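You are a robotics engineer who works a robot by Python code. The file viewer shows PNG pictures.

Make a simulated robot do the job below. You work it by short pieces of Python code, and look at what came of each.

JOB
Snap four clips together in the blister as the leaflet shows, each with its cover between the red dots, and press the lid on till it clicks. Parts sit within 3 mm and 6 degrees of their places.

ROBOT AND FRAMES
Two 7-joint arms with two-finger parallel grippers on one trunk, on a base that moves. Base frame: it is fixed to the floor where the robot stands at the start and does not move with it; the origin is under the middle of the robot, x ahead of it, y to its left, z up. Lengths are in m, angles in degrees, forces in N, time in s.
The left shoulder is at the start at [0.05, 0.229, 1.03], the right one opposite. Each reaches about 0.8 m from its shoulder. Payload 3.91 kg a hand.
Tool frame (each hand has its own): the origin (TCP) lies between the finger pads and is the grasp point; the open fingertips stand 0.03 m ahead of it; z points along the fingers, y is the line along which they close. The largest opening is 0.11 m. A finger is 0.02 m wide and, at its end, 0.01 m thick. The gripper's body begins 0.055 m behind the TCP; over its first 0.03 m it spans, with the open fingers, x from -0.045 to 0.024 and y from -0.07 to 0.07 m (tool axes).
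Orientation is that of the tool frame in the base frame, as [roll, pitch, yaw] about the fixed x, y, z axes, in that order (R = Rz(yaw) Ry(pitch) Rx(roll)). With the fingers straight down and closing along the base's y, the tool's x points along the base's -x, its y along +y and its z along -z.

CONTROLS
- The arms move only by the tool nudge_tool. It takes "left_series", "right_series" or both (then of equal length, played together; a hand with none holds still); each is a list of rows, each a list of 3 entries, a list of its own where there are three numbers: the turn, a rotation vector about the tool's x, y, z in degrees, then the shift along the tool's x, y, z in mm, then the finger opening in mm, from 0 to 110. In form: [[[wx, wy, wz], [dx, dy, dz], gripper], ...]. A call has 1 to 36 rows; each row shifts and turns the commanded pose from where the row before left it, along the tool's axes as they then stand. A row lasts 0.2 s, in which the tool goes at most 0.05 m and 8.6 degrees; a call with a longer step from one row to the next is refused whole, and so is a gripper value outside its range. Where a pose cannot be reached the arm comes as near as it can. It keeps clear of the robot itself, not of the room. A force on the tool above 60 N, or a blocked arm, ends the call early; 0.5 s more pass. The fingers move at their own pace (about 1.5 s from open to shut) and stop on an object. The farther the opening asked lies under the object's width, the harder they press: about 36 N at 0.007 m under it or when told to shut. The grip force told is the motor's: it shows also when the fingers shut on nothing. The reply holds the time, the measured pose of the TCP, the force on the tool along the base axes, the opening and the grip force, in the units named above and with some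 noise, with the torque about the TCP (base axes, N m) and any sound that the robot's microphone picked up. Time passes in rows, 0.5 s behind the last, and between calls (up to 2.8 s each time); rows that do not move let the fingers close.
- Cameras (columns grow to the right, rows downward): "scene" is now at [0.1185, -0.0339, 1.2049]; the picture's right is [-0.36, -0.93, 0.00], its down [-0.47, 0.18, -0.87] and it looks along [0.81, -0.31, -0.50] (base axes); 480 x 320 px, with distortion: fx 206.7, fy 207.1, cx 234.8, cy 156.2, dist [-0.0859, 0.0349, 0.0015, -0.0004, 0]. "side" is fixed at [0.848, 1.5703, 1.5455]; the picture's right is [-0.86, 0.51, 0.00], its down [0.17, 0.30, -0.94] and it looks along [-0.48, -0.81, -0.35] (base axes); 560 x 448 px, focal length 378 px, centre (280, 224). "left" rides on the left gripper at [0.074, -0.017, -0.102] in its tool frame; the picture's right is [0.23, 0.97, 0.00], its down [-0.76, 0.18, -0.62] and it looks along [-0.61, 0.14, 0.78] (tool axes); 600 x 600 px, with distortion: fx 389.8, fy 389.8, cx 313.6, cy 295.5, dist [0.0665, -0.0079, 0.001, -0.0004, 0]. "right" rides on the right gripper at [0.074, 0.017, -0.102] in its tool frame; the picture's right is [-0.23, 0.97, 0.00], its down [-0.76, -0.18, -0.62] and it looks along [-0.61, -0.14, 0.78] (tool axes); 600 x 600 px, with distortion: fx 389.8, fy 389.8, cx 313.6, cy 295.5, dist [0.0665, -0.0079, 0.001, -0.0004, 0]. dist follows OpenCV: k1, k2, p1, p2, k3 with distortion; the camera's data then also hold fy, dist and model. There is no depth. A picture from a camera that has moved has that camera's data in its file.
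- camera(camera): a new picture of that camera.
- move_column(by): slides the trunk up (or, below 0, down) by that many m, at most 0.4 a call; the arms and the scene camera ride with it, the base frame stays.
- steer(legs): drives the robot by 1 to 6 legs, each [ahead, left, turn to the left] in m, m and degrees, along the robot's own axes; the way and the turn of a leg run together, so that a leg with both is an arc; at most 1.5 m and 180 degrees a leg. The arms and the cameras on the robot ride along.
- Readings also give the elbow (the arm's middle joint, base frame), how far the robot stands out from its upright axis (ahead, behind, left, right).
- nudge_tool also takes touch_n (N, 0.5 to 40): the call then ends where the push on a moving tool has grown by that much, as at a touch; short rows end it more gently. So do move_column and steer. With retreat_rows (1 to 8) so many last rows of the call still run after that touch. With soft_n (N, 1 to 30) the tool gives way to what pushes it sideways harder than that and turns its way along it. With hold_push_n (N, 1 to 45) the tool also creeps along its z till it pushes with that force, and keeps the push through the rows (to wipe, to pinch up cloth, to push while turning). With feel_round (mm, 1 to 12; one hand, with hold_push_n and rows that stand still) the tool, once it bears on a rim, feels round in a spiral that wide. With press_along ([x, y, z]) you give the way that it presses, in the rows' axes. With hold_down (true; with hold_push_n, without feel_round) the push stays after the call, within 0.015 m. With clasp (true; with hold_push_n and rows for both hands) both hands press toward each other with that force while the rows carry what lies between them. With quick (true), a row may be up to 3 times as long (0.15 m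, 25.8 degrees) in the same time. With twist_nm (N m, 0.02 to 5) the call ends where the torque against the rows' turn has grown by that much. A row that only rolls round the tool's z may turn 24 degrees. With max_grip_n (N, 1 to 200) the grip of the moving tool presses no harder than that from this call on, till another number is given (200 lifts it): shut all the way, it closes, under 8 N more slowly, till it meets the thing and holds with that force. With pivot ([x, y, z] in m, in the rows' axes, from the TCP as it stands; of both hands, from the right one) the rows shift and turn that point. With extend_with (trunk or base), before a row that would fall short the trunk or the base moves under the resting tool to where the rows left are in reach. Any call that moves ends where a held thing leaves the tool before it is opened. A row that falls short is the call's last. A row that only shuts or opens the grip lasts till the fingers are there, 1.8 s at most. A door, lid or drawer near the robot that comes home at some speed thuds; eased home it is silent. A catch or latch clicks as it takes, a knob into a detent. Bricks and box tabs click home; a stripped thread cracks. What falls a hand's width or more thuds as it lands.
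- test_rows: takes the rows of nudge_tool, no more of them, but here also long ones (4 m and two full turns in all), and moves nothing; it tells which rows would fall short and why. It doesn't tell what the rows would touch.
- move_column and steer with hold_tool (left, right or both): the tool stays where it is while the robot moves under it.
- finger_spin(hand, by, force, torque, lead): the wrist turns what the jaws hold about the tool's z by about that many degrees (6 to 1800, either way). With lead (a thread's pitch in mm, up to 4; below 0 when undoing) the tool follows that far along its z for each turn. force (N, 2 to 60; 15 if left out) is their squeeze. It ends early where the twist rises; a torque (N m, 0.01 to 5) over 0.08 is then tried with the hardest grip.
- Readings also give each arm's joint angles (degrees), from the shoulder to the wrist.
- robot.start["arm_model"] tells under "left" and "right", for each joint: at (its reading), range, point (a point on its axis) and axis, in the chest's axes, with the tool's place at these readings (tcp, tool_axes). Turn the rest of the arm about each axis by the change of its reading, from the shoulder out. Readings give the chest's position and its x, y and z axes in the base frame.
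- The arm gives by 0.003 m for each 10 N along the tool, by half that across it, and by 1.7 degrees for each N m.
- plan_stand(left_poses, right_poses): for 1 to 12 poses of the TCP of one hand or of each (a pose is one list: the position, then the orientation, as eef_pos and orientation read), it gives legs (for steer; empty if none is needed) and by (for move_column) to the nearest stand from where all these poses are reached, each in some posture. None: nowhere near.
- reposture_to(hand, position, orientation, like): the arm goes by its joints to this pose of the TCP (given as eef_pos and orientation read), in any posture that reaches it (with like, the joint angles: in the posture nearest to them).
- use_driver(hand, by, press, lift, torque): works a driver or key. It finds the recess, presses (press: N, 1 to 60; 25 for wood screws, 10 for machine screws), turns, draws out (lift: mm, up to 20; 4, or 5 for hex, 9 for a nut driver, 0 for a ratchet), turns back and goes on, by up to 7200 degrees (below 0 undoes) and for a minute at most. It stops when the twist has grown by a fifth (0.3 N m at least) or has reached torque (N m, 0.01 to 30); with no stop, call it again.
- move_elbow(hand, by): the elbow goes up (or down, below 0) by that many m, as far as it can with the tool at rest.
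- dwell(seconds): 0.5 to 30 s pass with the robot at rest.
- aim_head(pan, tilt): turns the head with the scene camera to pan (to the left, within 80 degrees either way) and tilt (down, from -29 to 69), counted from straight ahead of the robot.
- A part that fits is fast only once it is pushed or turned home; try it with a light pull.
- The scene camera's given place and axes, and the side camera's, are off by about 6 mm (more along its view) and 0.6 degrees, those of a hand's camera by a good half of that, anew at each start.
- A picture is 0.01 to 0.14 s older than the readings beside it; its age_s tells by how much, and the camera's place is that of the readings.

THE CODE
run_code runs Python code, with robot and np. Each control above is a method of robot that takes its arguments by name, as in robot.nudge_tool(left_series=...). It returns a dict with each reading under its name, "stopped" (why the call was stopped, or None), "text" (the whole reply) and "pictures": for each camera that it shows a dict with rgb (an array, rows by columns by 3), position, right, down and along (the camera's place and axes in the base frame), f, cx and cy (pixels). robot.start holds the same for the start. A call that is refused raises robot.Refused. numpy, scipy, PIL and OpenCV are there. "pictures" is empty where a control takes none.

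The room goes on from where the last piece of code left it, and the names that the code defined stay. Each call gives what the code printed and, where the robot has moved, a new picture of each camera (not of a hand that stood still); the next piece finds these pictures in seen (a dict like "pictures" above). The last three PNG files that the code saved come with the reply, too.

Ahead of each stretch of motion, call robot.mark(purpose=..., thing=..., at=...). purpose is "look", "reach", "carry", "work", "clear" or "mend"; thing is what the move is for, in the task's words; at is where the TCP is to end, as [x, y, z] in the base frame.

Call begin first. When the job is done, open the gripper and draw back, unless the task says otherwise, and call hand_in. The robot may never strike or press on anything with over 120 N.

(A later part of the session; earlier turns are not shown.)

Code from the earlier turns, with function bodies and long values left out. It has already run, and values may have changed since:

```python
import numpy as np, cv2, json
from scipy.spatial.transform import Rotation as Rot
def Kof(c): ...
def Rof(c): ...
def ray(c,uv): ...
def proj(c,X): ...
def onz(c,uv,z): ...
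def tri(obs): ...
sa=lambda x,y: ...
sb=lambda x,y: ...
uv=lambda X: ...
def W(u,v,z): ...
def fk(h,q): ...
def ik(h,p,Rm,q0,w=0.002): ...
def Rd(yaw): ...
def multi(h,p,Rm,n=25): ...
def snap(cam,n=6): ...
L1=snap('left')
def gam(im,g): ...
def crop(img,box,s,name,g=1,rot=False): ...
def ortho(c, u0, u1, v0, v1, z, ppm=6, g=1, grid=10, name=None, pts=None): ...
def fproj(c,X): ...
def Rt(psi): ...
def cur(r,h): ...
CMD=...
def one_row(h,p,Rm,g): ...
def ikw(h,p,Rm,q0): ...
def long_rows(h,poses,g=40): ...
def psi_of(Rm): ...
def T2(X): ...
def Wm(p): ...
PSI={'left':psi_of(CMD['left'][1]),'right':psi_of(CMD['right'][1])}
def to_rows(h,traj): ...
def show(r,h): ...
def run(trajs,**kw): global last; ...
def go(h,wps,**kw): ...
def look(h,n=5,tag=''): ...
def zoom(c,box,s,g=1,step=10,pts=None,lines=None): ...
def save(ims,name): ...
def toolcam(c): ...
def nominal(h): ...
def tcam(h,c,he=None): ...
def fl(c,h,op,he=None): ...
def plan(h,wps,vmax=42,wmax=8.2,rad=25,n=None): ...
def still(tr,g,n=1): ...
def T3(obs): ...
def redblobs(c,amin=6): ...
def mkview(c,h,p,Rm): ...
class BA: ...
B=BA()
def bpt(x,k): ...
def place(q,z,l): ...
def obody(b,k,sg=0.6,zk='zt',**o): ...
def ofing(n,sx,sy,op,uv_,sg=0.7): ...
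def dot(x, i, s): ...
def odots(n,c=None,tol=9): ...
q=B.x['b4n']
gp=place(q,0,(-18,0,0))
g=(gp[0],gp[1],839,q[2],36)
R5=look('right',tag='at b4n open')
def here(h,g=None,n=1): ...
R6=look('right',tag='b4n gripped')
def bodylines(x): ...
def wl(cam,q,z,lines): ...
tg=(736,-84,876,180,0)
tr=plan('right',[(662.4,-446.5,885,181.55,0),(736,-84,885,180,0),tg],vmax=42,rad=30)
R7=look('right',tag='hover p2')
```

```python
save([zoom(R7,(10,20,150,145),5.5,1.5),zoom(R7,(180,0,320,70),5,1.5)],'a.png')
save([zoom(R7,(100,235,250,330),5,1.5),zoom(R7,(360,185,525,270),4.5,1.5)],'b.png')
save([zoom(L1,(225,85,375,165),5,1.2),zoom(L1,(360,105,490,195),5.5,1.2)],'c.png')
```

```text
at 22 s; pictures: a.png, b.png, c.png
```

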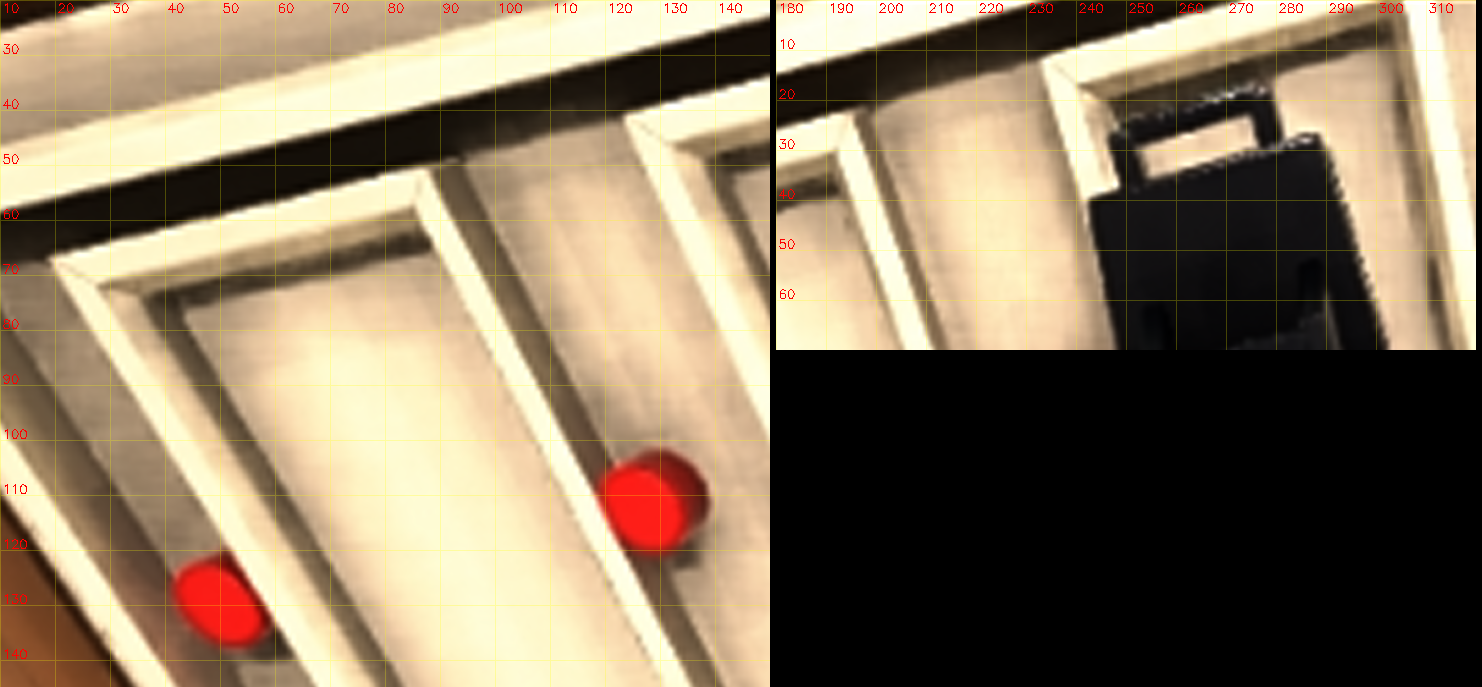

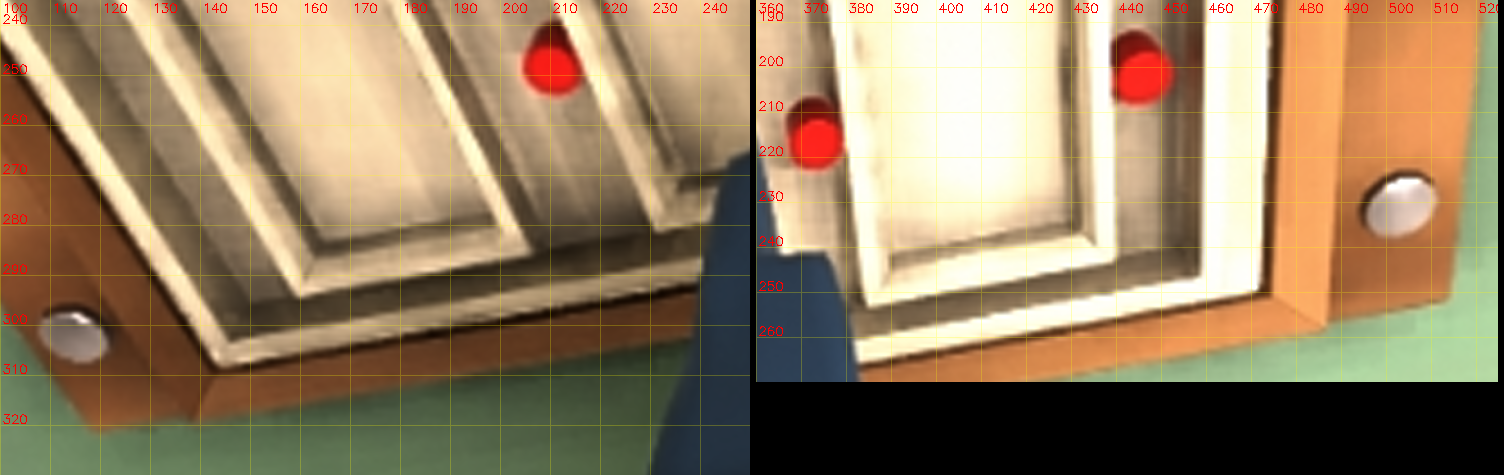

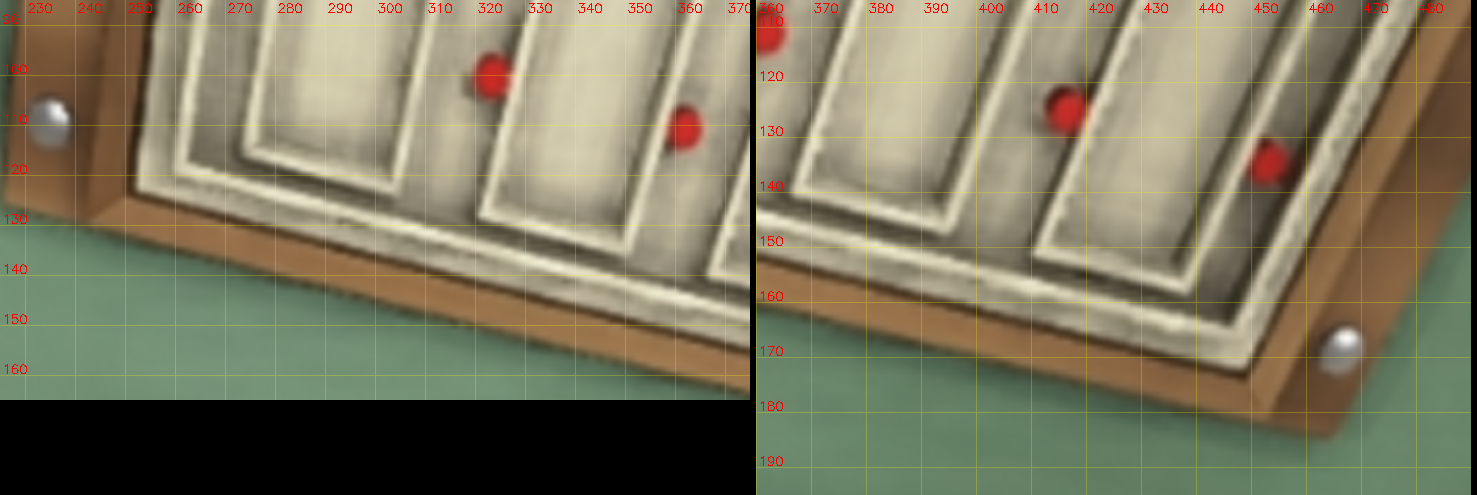

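```python
B.view('R6',R6);B.view('R7',R7)
B.add('b4g',B.x['b4n'].copy())
for k,p in {'At+':(243,40),'At-':(287.5,27.5),'HH+':(293,228.3),'HH-':(327,221),'P1+':(277.5,151),'P1-':(297,146.5),'P0+':(282,172),'P0-':(301,167.5),'Bt+':(315,289)}.items(): obody('b4g',k,R6=p)
B.add('pk',[53.3,14,812,49.5,10.5,807],[3]*6)   # outer half length, half width, top z; floor half length, half width, floor z
B.add('rim',[56,82,816],[5]*3); B.add('scr',[57,103,807],[5]*3)
def pcorner(x,i,e,s,kind='top'):
    l,w,z,l2,w2,z2=x['pk'];p=x['dots'][0]
    a={'top':(l,w,z),'floor':(l2,w2,z2),'foot':(l,w,z2)}[kind]
    return place(x['bl'],0,(e*a[0],(1.5-i)*p+s*a[1],a[2]))
def opk(n,i,e,s,uv_,kind='top',sg=0.6): B.obs.append((n,'w',lambda x:pcorner(x,i,e,s,kind),uv_,sg,'pk%d%+d%+d%s'%(i,e,s,kind)))
def orect(n,key,e,s,uv_,sg=0.6): B.obs.append((n,'w',lambda x:place(x['bl'],0,(e*x[key][0],s*x[key][1],x[key][2])),uv_,sg,key+'%+d%+d'%(e,s)))
def odot(n,i,s,uv_,sg=0.5): B.obs.append((n,'w',lambda x:dot(x,i,s),uv_,sg,'dot%d%+d'%(i,s)))
for a in [(3,-1,-1,(19,67)),(3,-1,1,(88,50.7)),(3,1,-1,(160,294.3)),(3,1,1,(206,285.5)),(2,-1,-1,(123.5,41.3)),(2,-1,1,(195.5,22)),(2,1,-1,(231.5,281.3)),(1,-1,-1,(233,12)),(0,1,-1,(384.5,253.3)),(0,1,1,(439.7,242.7))]: opk('R7',*a)
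opk('R7',3,-1,-1,(43,76),'floor');opk('R7',3,1,-1,(164.5,283),'floor');opk('R7',3,-1,1,(94,48.5),'foot');opk('R7',0,1,1,(429,234),'floor',1);opk('R7',2,-1,-1,(143,52),'floor',1)
orect('R7','rim',1,1,(459,246.5));orect('R7','rim',1,-1,(146,303.3));orect('R7','scr',1,1,(503,230.7));orect('R7','scr',1,-1,(114.7,302.3))
for a in [(3,-1,(50,129.7)),(3,1,(126.7,112.7)),(2,-1,(210.3,248.8)),(0,-1,(373.3,216.7)),(0,1,(446.2,202)),(1,1,(330.5,61.6))]: odot('R7',*a)
for a in [(3,1,-1,(273.5,116)),(3,1,1,(304.5,124.3)),(2,1,-1,(320.3,128.5)),(2,1,1,(350.7,136.3)),(1,1,-1,(366.3,140.7)),(1,1,1,(395.7,148)),(0,1,-1,(410,151.5)),(0,1,1,(438.7,159))]: opk('L1',*a)
orect('L1','rim',1,-1,(262.3,117.3));orect('L1','rim',1,1,(447,164.5));orect('L1','scr',1,-1,(234.7,109.7));orect('L1','scr',1,1,(466.5,168.8))
orect('R2','scr',1,-1,(568,164.3),1);orect('R2','scr',-1,-1,(595.3,34.5),1)
B.solve()
B.pr_('heleft','heright','zt','body','b1','b2','b3','b4g','fing','bl','dots','pk','rim','scr')
for n in B.views: print(n,T2(B.tool(n)[0]).round(1),round(psi_of(B.tool(n)[1]),2))
def inhand(n,b,z):
    p,Rm=B.tool(n); q=B.x[b]; return Rm.T@(Wm((q[0],q[1],z))-p)*1000,(q[2]-psi_of(Rm)+180)%360-180
print(inhand('R6','b4g',B.x['zt'][0]))
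```

```text
R4 rms 1.19 [('b4nB0-', (-0.1, 1.9)), ('b4nHH-', (-1.4, -1.3)), ('b4nHt+', (2.0, 1.2)), ('b4nHt-', (2.5, 1.8)), ('b4nP0-', (2.4, -0.2)), ('b4nP1+', (-3.0, 0.6)), ('b4nP1-', (-1.2, -0.0))]
R3 rms 0.76 [('b3HH+', (-2.8, 0.3))]
R1 rms 0.59 [('b1At+', (1.8, -0.3))]
R2 rms 0.38 []
L1 rms 0.3 []
L2 rms 0.42 [('b2B0-', (1.2, -0.2))]
R6 rms 0.56 []
R7 rms 0.41 [('pk0+1+1floor', (0.7, -1.5))]
heleft [-4.28 -0.63  0.29 -0.14  0.08  0.28] +- [0.58 0.45 0.88 0.12 0.13 0.11]
heright [-1.06 -1.16  0.54 -0.1   0.1   0.02] +- [0.53 0.32 0.85 0.08 0.1  0.09]
zt [799.81] +- [1.05]
body [46.01  6.71  5.43  7.98  6.26 18.96 14.26 20.14  2.77 25.49] +- [0.14 0.08 0.31 0.12 0.08 0.32 0.15 0.15 0.07 0.39]
b1 [ 725.76 -295.55  266.11] +- [0.62 0.41 0.21]
b2 [ 812.19 -301.77  296.83] +- [0.73 0.45 0.25]
b3 [ 827.29 -420.81   86.05] +- [0.79 0.44 0.29]
b4g [ 643.95 -447.7   181.76] +- [0.7  0.53 0.2 ]
fing [ 9.53  0.35 30.02] +- [0.12 0.35 0.3 ]
bl [ 7.1831e+02 -1.0474e+02 -5.3000e-01] +- [0.63 0.39 0.1 ]
dots [ 39.97  16.2   31.98 813.97] +- [0.14 0.09 0.12 1.06]
pk [ 52.74  13.25 813.81  48.64   9.6  809.57] +- [0.19 0.09 1.05 0.22 0.26 1.11]
rim [ 55.34  81.44 816.14] +- [0.43 0.39 1.21]
scr [ 57.86 104.95 806.  ] +- [0.31 0.34 1.06]
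L1 [ 749.  -148.9 1055.8] 180.36
L2 [ 749.6 -148.3 1135.3] 180.43
R1 [ 634.8 -458.3 1052.2] 180.25
R2 [ 634.8 -458.2 1130.6] 180.26
R3 [ 701.3 -398.2  905. ] 184.67
R4 [ 700.  -398.5  838.1] 184.38
R5 [ 661.1 -447.   838. ] 181.73
R6 [ 662.  -447.   838.9] 181.73
R7 [735.9 -84.9 876.9] 180.01
(array([18.09520406, -0.11398671, 39.0546737 ]), np.float64(0.022349207424468887))
at 22 s; pictures: none, as the robot has not moved
```

```python
def pocket(i): return np.array(place(B.x['bl'],0,(0,(1.5-i)*B.x['dots'][0],0))[:2]), B.x['bl'][2]+(0 if i%2==0 else 180)
def target(n,h,off,dpsi,pos3,phi):
    """commanded (u,v,z,psi) that brings the held part (offset off, heading dpsi in the tool) to pos3, phi; n: present fitted view"""
    p,Rm=B.tool(n); psi=phi-dpsi; psi+=360*round((psi_of(Rm)-psi)/360)
    dp=psi-psi_of(Rm); Rn=Rot.from_euler('z',dp,degrees=True).as_matrix()@Rm
    tcp=Wm(pos3)-Rn@off/1000
    return np.r_[T2(CMD[h][0]+tcp-p),PSI[h]+dp]
def lower(h,t,steps,g=0):
    s0=np.r_[T2(CMD[h][0]),PSI[h]];out=[];tot=s0[2]-t[2];tail=sum(steps);n=max(1,int(np.ceil((tot-tail)/5)))
    for k in range(1,n+1):
        f=min(1,k/max(1,n-1)); q=s0+(t-s0)*f; q[2]=s0[2]-(tot-tail)*k/n; out.append(list(q)+[g])
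    z=t[2]+tail
    for d in steps: z-=d; out.append([t[0],t[1],z,t[3],g])
    return np.array(out)
off,dps=inhand('R6','b4g',B.x['zt'][0]); c_,ph=pocket(1)
t=target('R7','right',off,dps,(c_[0],c_[1],B.x['pk'][5]),ph); print(t)
t[2]-=1.2
tr=lower('right',t,[2.5,2,1.5,1.2,1]);print(tr.round(1))
robot.mark(purpose="carry",thing="first clip body",at=list(Wm(t[:3])))
r=run({'right':tr},touch_n=3)
R8=look('right',tag='placed p2')
save(zoom(R8,(140,0,480,330),3.5,0.7,step=20),'a.png')
```

```text
[736.80515573 -83.77426589 847.66736452 179.43333846]
[[736.2 -83.9 871.7 179.9   0. ]
 [736.4 -83.9 867.5 179.7   0. ]
 [736.6 -83.8 863.2 179.6   0. ]
 [736.8 -83.8 858.9 179.4   0. ]
 [736.8 -83.8 854.7 179.4   0. ]
 [736.8 -83.8 852.2 179.4   0. ]
 [736.8 -83.8 850.2 179.4   0. ]
 [736.8 -83.8 848.7 179.4   0. ]
 [736.8 -83.8 847.5 179.4   0. ]
 [736.8 -83.8 846.5 179.4   0. ]]
right t 24.1 pos [737.  -83.5 849.6] psi 179.5 tilt [0.1 0. ] | cmd [737.  -83.5 849.6] 179.43 | F [-1.3 -0.4 -0.2] M [0.   0.03 0.  ] open 12.2 grip 13.3 q [81.5, 8.6, -92.6, 92.5, -98.6, 86.7, -94.8] stopped: stopped in row 10 (right hand): the force on the tool changed by as much as was asked; the commanded pose now lies on the row's line, as far along as the tool got
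   >> right joints allow a turn about the tool's z of: [280.0, -70.0]
   >> stopped in row 10 (right hand): the force on the tool changed by as much as was asked; the commanded pose now lies on the row's line, as far along as the tool got
at 24 s; pictures: scene, right, side, a.png
```

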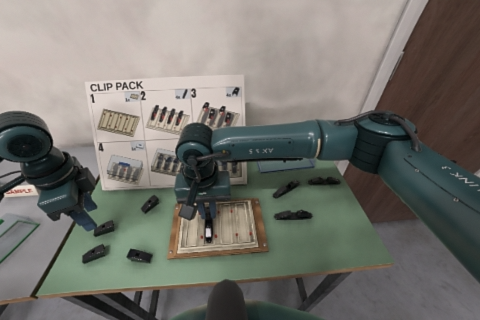

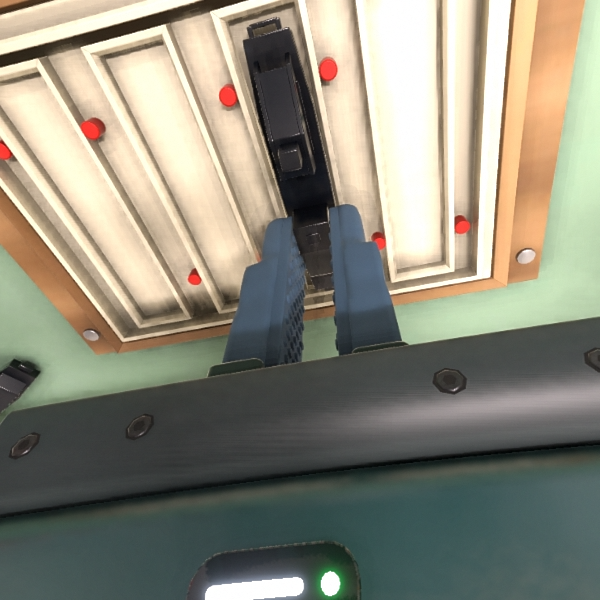

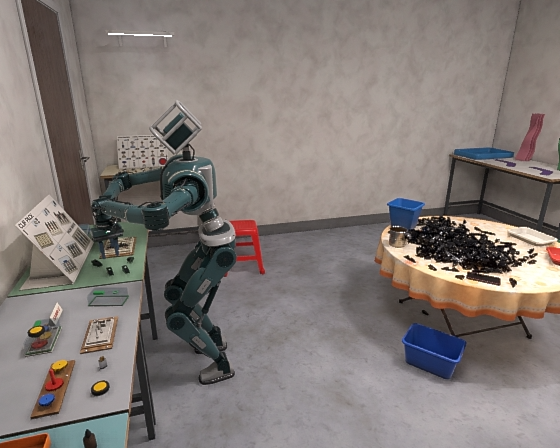

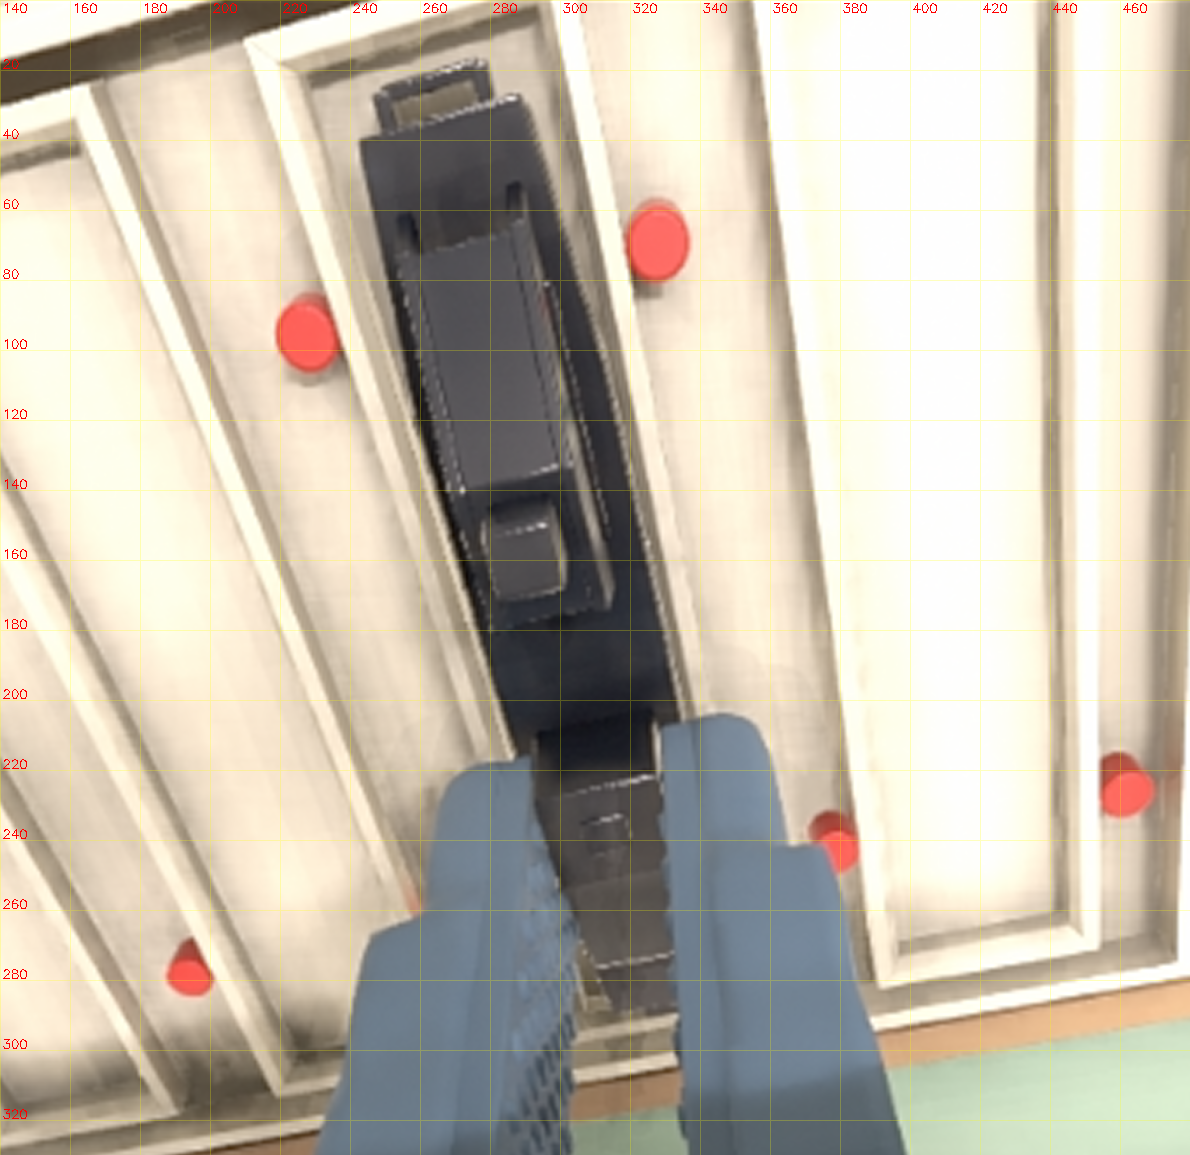

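```python
def topdots(c):
    """centres of the dots' bright tops"""
    im=c['rgbf']; s=im[...,0]-np.maximum(im[...,1],im[...,2])
    m=((s>45)&(im[...,1]<0.55*im[...,0])).astype(np.uint8)
    n,lab,stt,cen=cv2.connectedComponentsWithStats(m); out=[]
    for i in range(1,n):
        if stt[i,4]>=25:
            ys,xs=np.nonzero(lab==i); rr=im[ys,xs,0]; top=np.percentile(rr,75); k=rr>0.86*top
            out.append((round(float(xs[k].mean()),1),round(float(ys[k].mean()),1),int(k.sum())))
    return out
print(topdots(R7));print(topdots(R8))
B.view('R8',R8)
for a in [(1,1,(328,69.7)),(1,-1,(228,96)),(0,1,(462,226.7)),(2,-1,(194,278.5))]: odot('R8',*a)
for a in [(1,-1,-1,(209.5,11)),(2,-1,1,(166,24)),(0,1,-1,(391,282)),(0,1,1,(453.7,270.7)),(2,1,-1,(220,313)),(3,1,1,(191,318))]: opk('R8',*a)
opk('R8',1,-1,-1,(229.5,24.5),'floor');opk('R8',1,-1,1,(294.5,7),'floor',1)
orect('R8','rim',1,1,(476.5,274.5));orect('R8','scr',1,1,(525.5,256),1);orect('R8','scr',1,-1,(91,336),1)
B.add('q2',[718.5,-84.7,179.5]);B.add('zq2',[809.6])
for k,p in {'At+':(243,40),'At-':(288.5,27.3),'HH+':(293,228.3),'HH-':(327,221),'P1+':(277.5,152),'P1-':(297,147.5),'P0+':(282,171.5),'P0-':(301.5,167.5)}.items(): obody('q2',k,zk='zq2',R8=p)
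B.extra.append(lambda x,s:((s.tool('R8',x)[0][2]*1000-x['zq2'][0])-(s.tool('R6',x)[0][2]*1000-x['zt'][0]))/0.2)
B.solve()
B.pr_('heright','zt','bl','dots','pk','q2','zq2');print(pocket(1))
for n in ('R6','R7','R8'): print(n,T2(B.tool(n)[0]).round(1),round(psi_of(B.tool(n)[1]),2))
```

```text
[(331.1, 61.0, 204), (244.0, 83.3, 158), (126.7, 112.1, 158), (49.5, 129.7, 139), (446.1, 202.1, 104), (373.7, 217.0, 90), (209.9, 249.0, 73)]
[(328.3, 68.6, 272), (227.0, 95.5, 234), (89.6, 129.6, 215), (3.7, 151.6, 106), (462.0, 226.9, 136), (380.7, 242.7, 83), (193.6, 279.2, 85)]
R4 rms 1.21 [('b4nB0-', (-0.1, 1.9)), ('b4nHH-', (-1.6, -1.2)), ('b4nHt+', (2.2, 1.2)), ('b4nHt-', (2.4, 1.9)), ('b4nP0-', (2.6, -0.3)), ('b4nP1+', (-3.2, 0.7))]
R3 rms 0.76 [('b3HH+', (-2.8, 0.3))]
R1 rms 0.58 [('b1At+', (1.8, -0.3))]
R2 rms 0.38 []
L1 rms 0.3 []
L2 rms 0.42 []
R6 rms 0.51 []
R7 rms 0.43 [('pk0+1+1floor', (0.9, -1.7))]
R8 rms 0.42 []
heright [-1.06 -1.1   0.41 -0.08  0.12  0.01] +- [0.53 0.3  0.84 0.07 0.09 0.09]
zt [799.99] +- [1.03]
bl [ 7.1808e+02 -1.0477e+02 -5.3000e-01] +- [0.56 0.33 0.09]
dots [ 40.01  16.21  32.01 813.63] +- [0.13 0.08 0.11 0.96]
pk [ 52.8   13.26 813.49  48.66   9.76 809.16] +- [0.17 0.07 0.95 0.18 0.15 1.  ]
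q2 [719.46 -84.07 179.53] +- [0.61 0.37 0.22]
zq2 [810.77] +- [1.02]
(array([718.26970944, -84.76567508]), np.float64(179.46977884372467))
R6 [ 662.  -447.   838.8] 181.73
R7 [735.7 -84.9 876.7] 180.0
R8 [737.6 -84.1 849.6] 179.54
at 24 s; pictures: none, as the robot has not moved
```

```python
CMD['right'][0]=Wm((736.8,-83.8,849.6))
_run=run
def run(trajs,**kw):
    r=_run(trajs,**kw)
    for h,t in trajs.items():
        if r['stopped'] and 'row\'s line' in r['stopped']:
            CMD[h][0]=Wm((t[-1][0],t[-1][1],cur(r,h)[0][2]*1000))
    return r
robot.mark(purpose="carry",thing="first clip body",at=list(Wm((735.8,-84.4,847.6))))
r=run({'right':np.array([[735.8,-84.4,848.8,179.43,0],[735.8,-84.4,847.6,179.43,0],[735.8,-84.4,847.6,179.43,26]])})
R9=look('right',tag='released p2')
save(zoom(R9,(140,0,480,330),3.5,0.7,step=20),'a.png')
```

```text
right t 25.0 pos [736.4 -84.3 847.9] psi 179.5 tilt [ 0. -0.] | cmd [735.8 -84.4 847.6] 179.43 | F [-0.8  0.   0.4] M [-0.    0.01 -0.03] open 26.0 grip 0.1 q [81.3, 8.8, -92.8, 92.9, -98.9, 86.5, -94.6] stopped: None
   >> right joints allow a turn about the tool's z of: [280.0, -70.0]
at 25 s; pictures: scene, right, side, a.png
```

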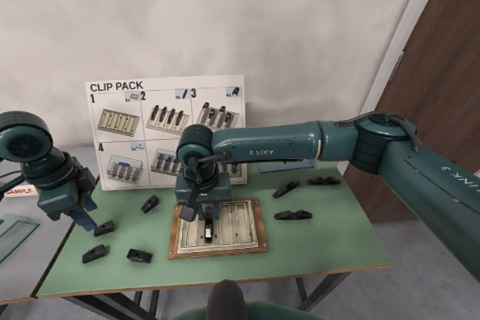

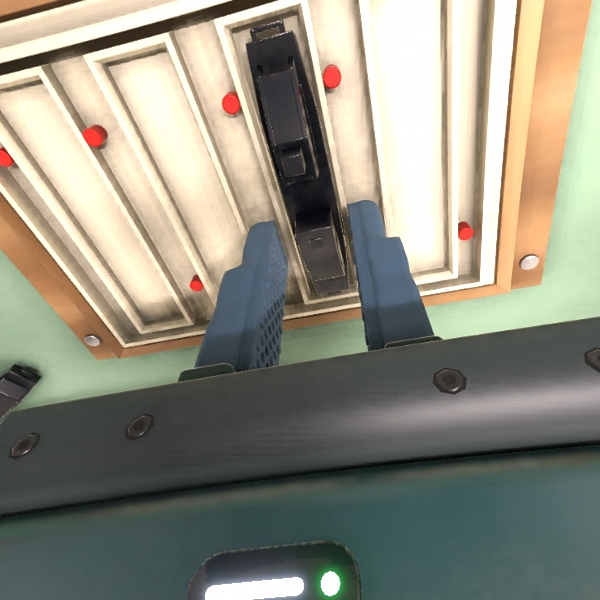

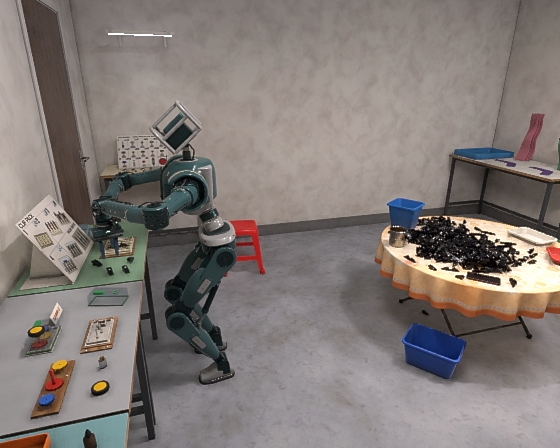

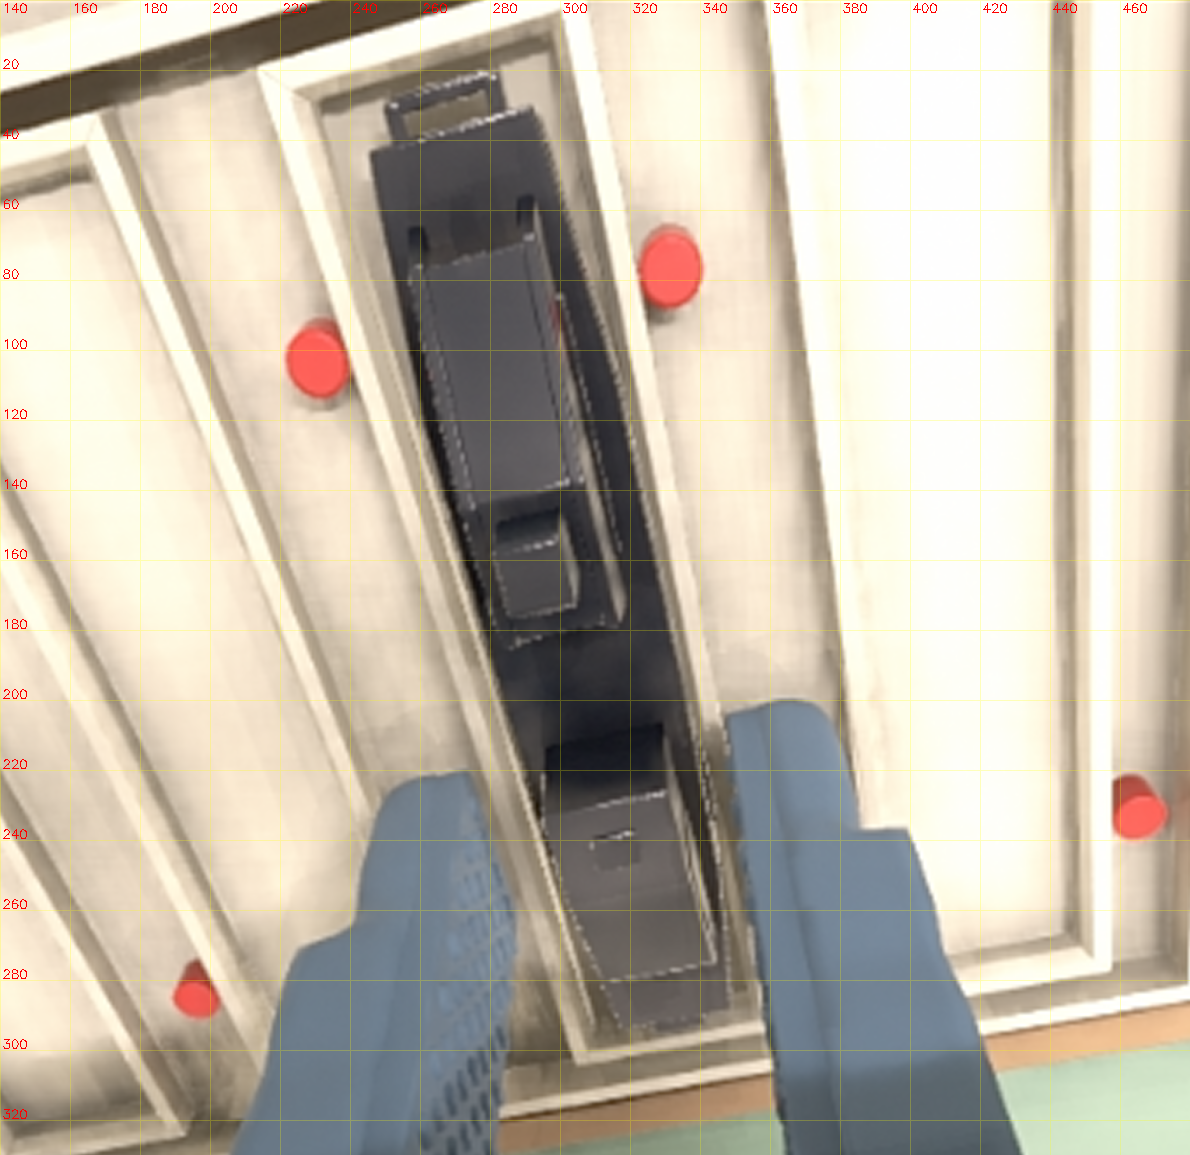

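```python
def autodots(n,tol=8,amin=60,skip=()):
    cam=B.cam(n); bl=topdots(B.views[n]);got=[]
    if not bl: return got
    A=np.array([b[:2] for b in bl])
    for i in range(4):
        for s in(1,-1):
            X=np.array(dot(B.x,i,s));p=fproj(cam,Wm(X))[0]
            ring=fproj(cam,[Wm(X+2.5*np.array([np.cos(a),np.sin(a),0])) for a in np.linspace(0,2*np.pi,16,endpoint=False)]).astype(np.float32)
            ar=cv2.contourArea(ring)
            d=np.linalg.norm(A-p,axis=1);j=d.argmin()
            if d[j]<tol and 10<A[j][1]<590 and 10<A[j][0]<590 and (i,s) not in skip and bl[j][2]>0.85*ar:
                odot(n,i,s,tuple(A[j]),0.7);got.append((i,s,round(bl[j][2]/ar,2)))
    return got
B.view('R9',R9);print(autodots('R9'))
for a in [(1,-1,-1,(213,19)),(2,-1,1,(168.5,32)),(1,1,-1,(304,304.3)),(0,1,1,(457,277)),(3,1,1,(193,324))]: opk('R9',*a)
opk('R9',1,-1,-1,(232.5,32),'floor');opk('R9',1,-1,1,(297.5,14.5),'floor',1)
B.add('s2',[718.5,-84.7,179.5]);B.add('zs2',[809.6])
for k,p in {'At+':(246,43.5),'At-':(292,31),'HH+':(295,232.7),'HH-':(330.5,225.5),'P1+':(280.5,158),'P1-':(300,153),'P0+':(285.5,177),'P0-':(304.5,172.5),'Bt+':(317.5,293),'Bt-':(348.5,287),'Ht+':(296,214),'Ht-':(329,207)}.items(): obody('s2',k,zk='zs2',R9=p)
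B.solve()
B.pr_('heright','zt','bl','dots','pk','q2','zq2','s2','zs2','body');print(pocket(1))
for n in ('R6','R7','R8','R9'): print(n,T2(B.tool(n)[0]).round(1),round(psi_of(B.tool(n)[1]),2))
save(zoom(R9,(270,240,380,320),10,0.7,lines=wl(B.cam('R9'),B.x['s2'],B.x['zs2'][0],bodylines(B.x))),'a.png')
```

```text
[(0, 1, 1.17), (1, 1, 1.1), (1, -1, 1.07), (2, -1, 1.04), (3, 1, 1.1)]
R4 rms 1.22 [('b1A0-', (-1.3, 0.2)), ('b1P1+', (0.0, 1.2)), ('b4nB0-', (-0.1, 2.0)), ('b4nHH-', (-1.5, -1.3)), ('b4nHt+', (2.2, 1.0)), ('b4nHt-', (2.5, 1.7)), ('b4nP0-', (2.7, -0.3)), ('b4nP1+', (-3.2, 0.8))]
R3 rms 0.75 [('b3HH+', (-2.7, 0.4))]
R1 rms 0.58 [('b1At+', (1.8, -0.3))]
R2 rms 0.38 []
L1 rms 0.31 []
L2 rms 0.42 [('b2B0-', (1.2, -0.2))]
R6 rms 0.55 []
R7 rms 0.43 [('pk0+1+1floor', (0.9, -1.7))]
R8 rms 0.43 []
R9 rms 0.36 []
heright [-1.06 -1.17  0.46 -0.1   0.11  0.  ] +- [0.52 0.28 0.84 0.07 0.09 0.09]
zt [799.95] +- [1.02]
bl [ 7.1818e+02 -1.0475e+02 -5.6000e-01] +- [0.53 0.29 0.09]
dots [ 39.97  16.22  32.   813.82] +- [0.12 0.07 0.1  0.92]
pk [ 52.73  13.26 813.71  48.59   9.75 809.43] +- [0.16 0.06 0.92 0.16 0.12 0.97]
q2 [719.61 -84.09 179.53] +- [0.58 0.33 0.22]
zq2 [810.76] +- [1.]
s2 [718.81 -83.92 179.5 ] +- [0.59 0.32 0.16]
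zs2 [810.31] +- [1.01]
body [46.    6.73  5.31  7.95  6.24 18.99 14.26 20.09  2.85 25.54] +- [0.14 0.06 0.29 0.1  0.06 0.31 0.13 0.13 0.05 0.37]
(array([718.37437954, -84.76525979]), np.float64(179.43759745189425))
R6 [ 662.  -447.   838.9] 181.73
R7 [735.8 -84.9 876.8] 179.97
R8 [737.7 -84.2 849.7] 179.52
R9 [736.  -84.8 847.2] 179.52
at 25 s; pictures: a.png
```

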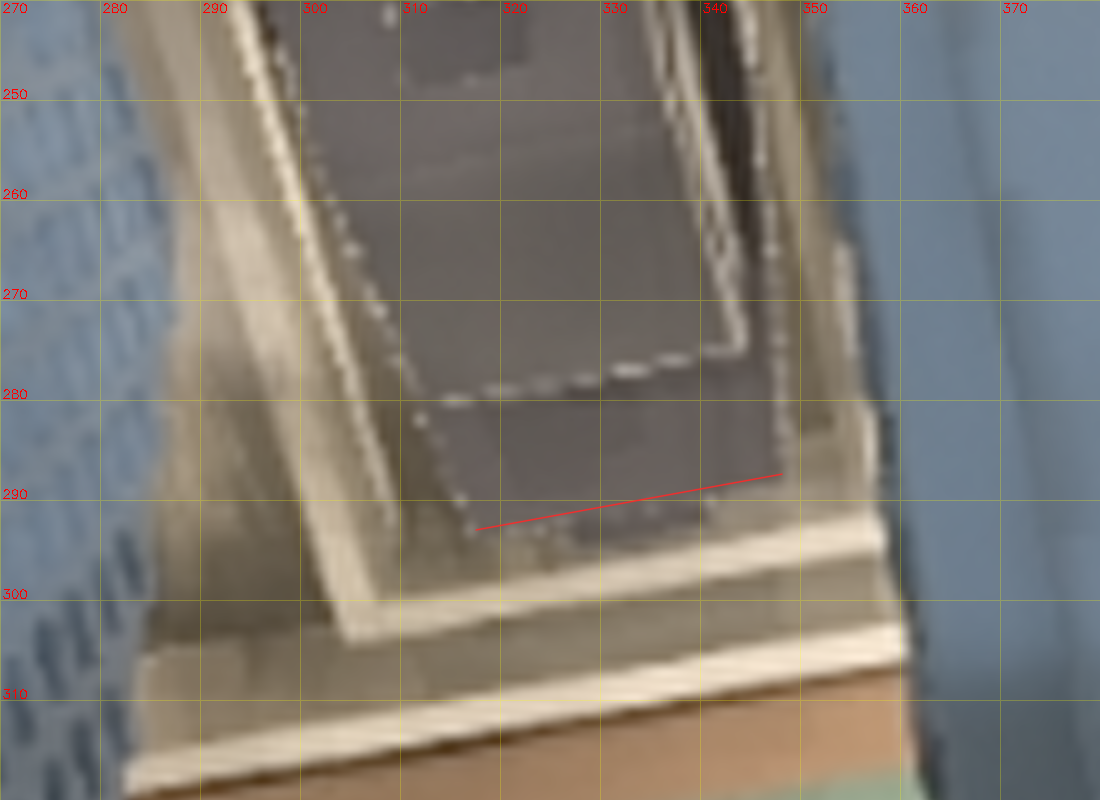

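```python
def grasp_pose(b,far,g=36,z=839):
    q=B.x[b]; gp=place(q,0,(-18,0,0)); return (gp[0],gp[1],z,(q[2]-180 if far else q[2]),g)
g=grasp_pose('b1',True);print(g)
c0=T2(CMD['right'][0])
tr=plan('right',[(c0[0],c0[1],885,PSI['right'],26),(g[0],g[1],885,g[3],36),g],rad=20)
print(tr.round(1)); print(robot.test_rows(right_series=to_rows('right',tr))['text'])
```

```text
(np.float64(726.7951521614832), np.float64(-277.61179732435505), 839, np.float64(86.17791472705227), 36)
[[ 735.8  -84.4  863.4  179.4   26. ]
 [ 735.6  -88.9  884.   177.3   26. ]
 [ 734.9 -104.4  885.   169.8   36. ]
 [ 734.1 -120.4  885.   162.    36. ]
 [ 733.4 -136.4  885.   154.3   36. ]
 [ 732.6 -152.4  885.   146.6   36. ]
 [ 731.9 -168.4  885.   138.9   36. ]
 [ 731.1 -184.3  885.   131.2   36. ]
 [ 730.4 -200.3  885.   123.5   36. ]
 [ 729.7 -216.3  885.   115.8   36. ]
 [ 728.9 -232.3  885.   108.1   36. ]
 [ 728.2 -248.3  885.   100.3   36. ]
 [ 727.4 -264.3  885.    92.6   36. ]
 [ 726.8 -276.7  876.2   86.6   36. ]
 [ 726.8 -277.6  852.2   86.2   36. ]
 [ 726.8 -277.6  839.    86.2   36. ]]
every row is in reach
at 25 s; pictures: scene, side
```

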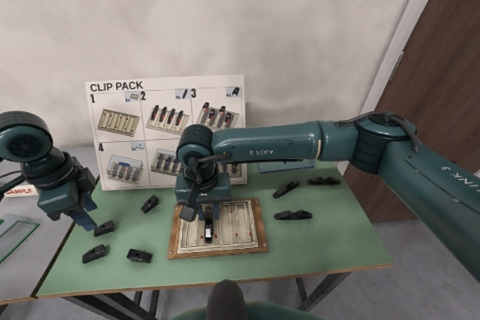

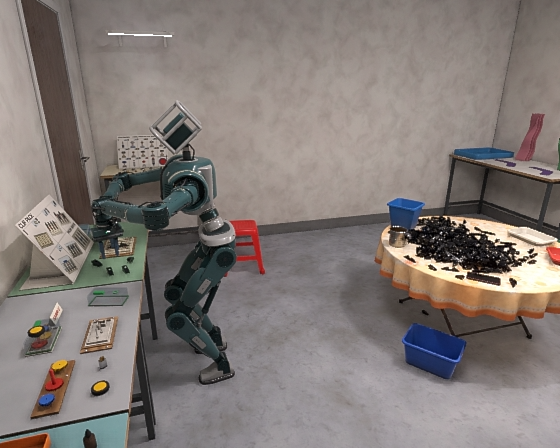

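```python
def plan(h,wps,vmax=42,wmax=8.2,rad=45,zw=2.2,n=None):
    p0,R0,g0=CMD[h]
    Q=np.array([list(T2(p0))+[PSI[h],0]]+[list(w[:4])+[i+1] for i,w in enumerate(wps)],float)
    seg=np.maximum(np.linalg.norm(np.diff(Q[:,:3],axis=0)*[1,1,zw],axis=1),np.abs(np.diff(Q[:,3]))*vmax/wmax)
    seg=np.maximum(seg,1e-3); s=np.r_[0,np.cumsum(seg)]
    ss=np.linspace(0,s[-1],3000); at=lambda x:np.array([np.interp(x,s,Q[:,i]) for i in range(5)])
    D=at(ss).T
    for k in range(1,len(Q)-1):
        r_=min(rad,seg[k-1]*.5,seg[k]*.5)
        m=(ss>=s[k]-r_)&(ss<=s[k]+r_);t=((ss[m]-s[k]+r_)/(2*r_))[:,None]
        D[m]=(1-t)**2*at(s[k]-r_)+2*t*(1-t)*Q[k]+t*t*at(s[k]+r_)
    def prof(N):
        w=np.array([min(1,(i+1)/2.5,(N-i-.3)/3.0) for i in range(N)]); return w/w.sum()
    N=n or 1
    while not n and prof(N).max()*s[-1]>vmax: N+=1
    sk=np.cumsum(prof(N))*s[-1]
    out=np.array([np.interp(sk,ss,D[:,i]) for i in range(5)]).T
    out[:,4]=[wps[min(len(wps)-1,max(0,int(np.ceil(i-1e-6))-1))][4] for i in out[:,4]]
    return out
tr=plan('right',[(c0[0],c0[1],885,PSI['right'],26),(g[0],g[1],885,g[3],36),g])
print(tr.round(1))
robot.mark(purpose="reach",thing="second clip body",at=list(Wm(g[:3])))
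r=run({'right':tr})
R10=look('right',tag='at b1 open');B.view('R10',R10)
save(zoom(R10,(200,60,440,380),3.5,0.5,step=20,lines=wl(B.cam('R10'),B.x['b1'],B.x['zt'][0],bodylines(B.x))),'a.png')
```

```text
[[ 735.8  -84.4  855.2  179.4   26. ]
 [ 735.8  -84.6  870.1  179.3   26. ]
 [ 735.5  -90.6  882.2  176.4   26. ]
 [ 734.8 -104.9  885.   169.5   36. ]
 [ 734.1 -121.8  885.   161.4   36. ]
 [ 733.3 -138.6  885.   153.3   36. ]
 [ 732.5 -155.4  885.   145.2   36. ]
 [ 731.7 -172.2  885.   137.    36. ]
 [ 730.9 -189.   885.   128.9   36. ]
 [ 730.1 -205.9  885.   120.8   36. ]
 [ 729.4 -222.7  885.   112.7   36. ]
 [ 728.6 -239.5  885.   104.6   36. ]
 [ 727.8 -256.3  885.    96.5   36. ]
 [ 727.1 -270.5  882.1   89.6   36. ]
 [ 726.8 -277.1  870.6   86.4   36. ]
 [ 726.8 -277.6  854.1   86.2   36. ]
 [ 726.8 -277.6  843.4   86.2   36. ]
 [ 726.8 -277.6  839.    86.2   36. ]]
right t 29.1 pos [ 726.  -277.   838.9] psi 86.2 tilt [-0.  -0.2] | cmd [ 726.8 -277.6  839. ] 86.18 | F [0.3 0.3 0. ] M [-0.03 -0.04 -0.01] open 36.2 grip 0.0 q [76.1, 44.2, -88.9, 115.3, -102.7, 86.7, -14.5] stopped: None
   >> right joints allow a turn about the tool's z of: [190.0, -160.0]
at 29 s; pictures: scene, right, side, a.png
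```

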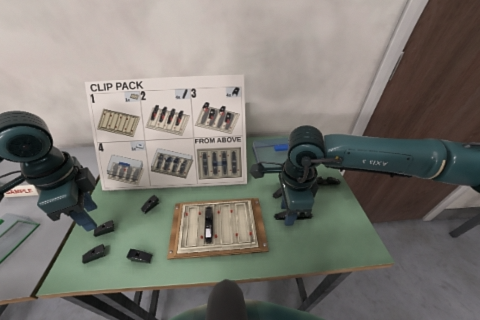

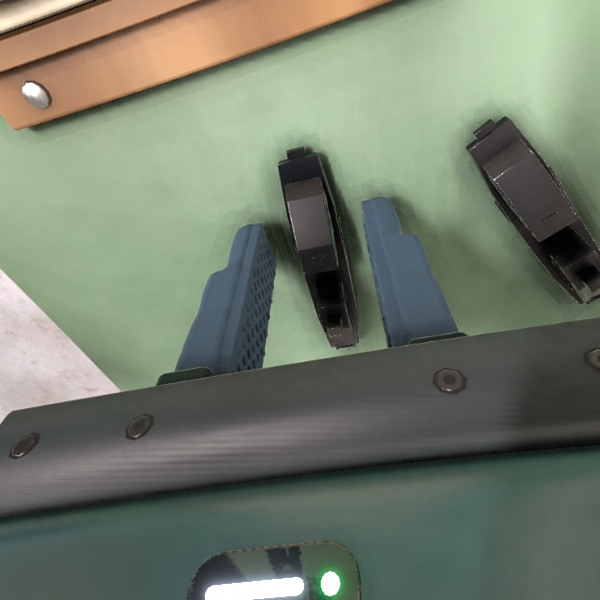

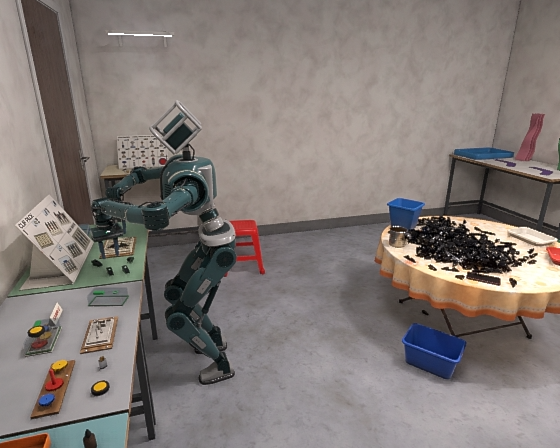

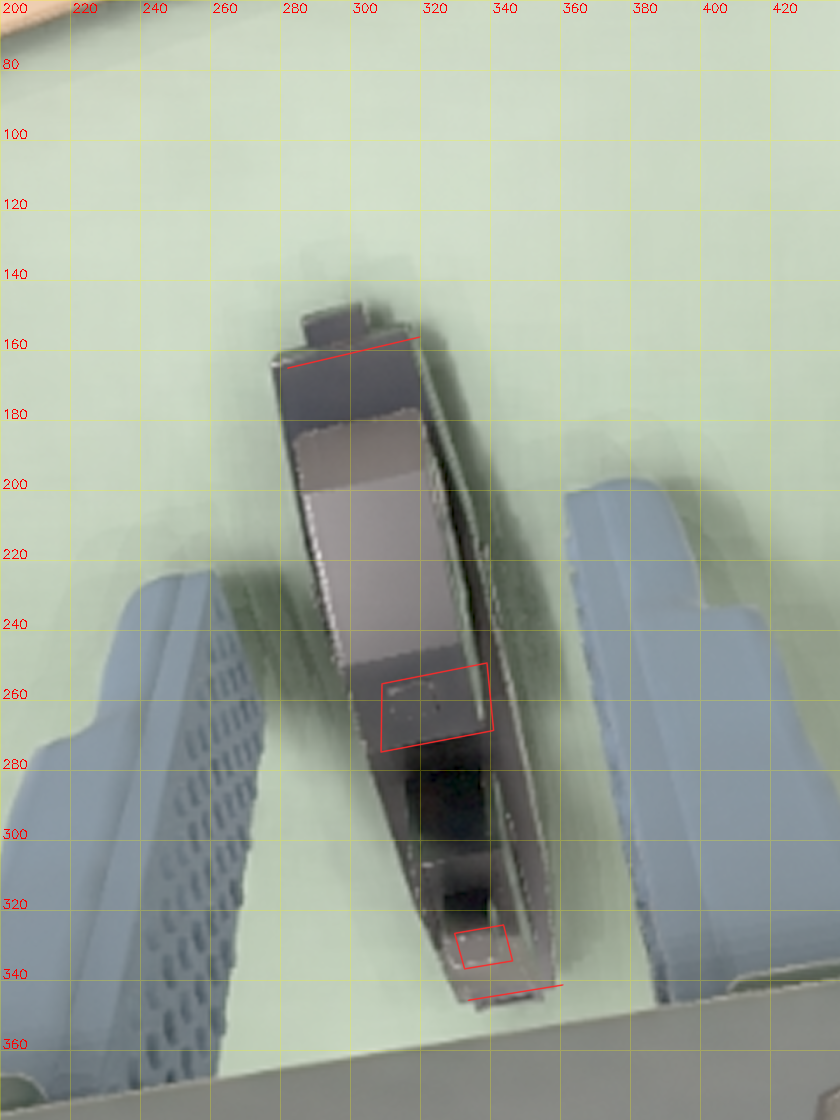

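```python
r=run({'right':here('right',0)},max_grip_n=15)
R11=look('right',tag='b1 gripped');B.view('R11',R11)
assert 0.010<r['right_opening']<0.0145
c_,ph=pocket(0); tg=(c_[0]-18,c_[1]+0.2,866,179.45,0)
c0=T2(CMD['right'][0])
tr=still(plan('right',[(c0[0],c0[1],890,PSI['right'],0),(tg[0],tg[1],890,tg[3],0),tg]),0)
print(len(tr),tr[-5:].round(1),robot.test_rows(right_series=to_rows('right',tr))['text'])
robot.mark(purpose="carry",thing="second clip body",at=list(Wm(tg[:3])))
r=run({'right':tr})
R12=look('right',tag='hover p0');B.view('R12',R12)
save([zoom(R11,(260,130,380,360),5,0.5),zoom(R12,(260,130,380,360),5,0.5)],'a.png')
save(zoom(R12,(0,60,480,380),3,1.2,step=20),'b.png')
```

```text
right t 30.9 pos [ 726.2 -277.   839.1] psi 86.2 tilt [-0.  -0.2] | cmd [ 726.8 -277.6  839. ] 86.18 | F [-0.4 -0.2 -0.8] M [-0.02 -0.06 -0.01] open 12.4 grip 12.8 q [76.1, 44.2, -88.9, 115.2, -102.7, 86.7, -14.5] stopped: None
   >> left_mean force: [0.05, 0.0, 0.04]
   >> right_mean force: [-0.07, 0.04, -0.15]
   >> right joints allow a turn about the tool's z of: [190.0, -160.0]
19 [[701.7 -52.9 889.5 176.1   0. ]
 [700.8 -44.8 880.5 179.4   0. ]
 [700.8 -44.6 870.3 179.4   0. ]
 [700.8 -44.6 866.  179.4   0. ]
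 [700.8 -44.6 866.  179.4   0. ]] every row is in reach
right t 34.9 pos [699.7 -44.6 865. ] psi 179.5 tilt [-0.2 -0.1] | cmd [700.8 -44.6 866. ] 179.45 | F [0.9 0.4 0.3] M [ 0.   -0.01 -0.03] open 12.0 grip 12.6 q [82.8, 2.4, -91.7, 94.2, -97.5, 88.3, -87.2] stopped: None
   >> right joints allow a turn about the tool's z of: [270.0, -80.0]
at 35 s; pictures: scene, right, side, a.png, b.png
```

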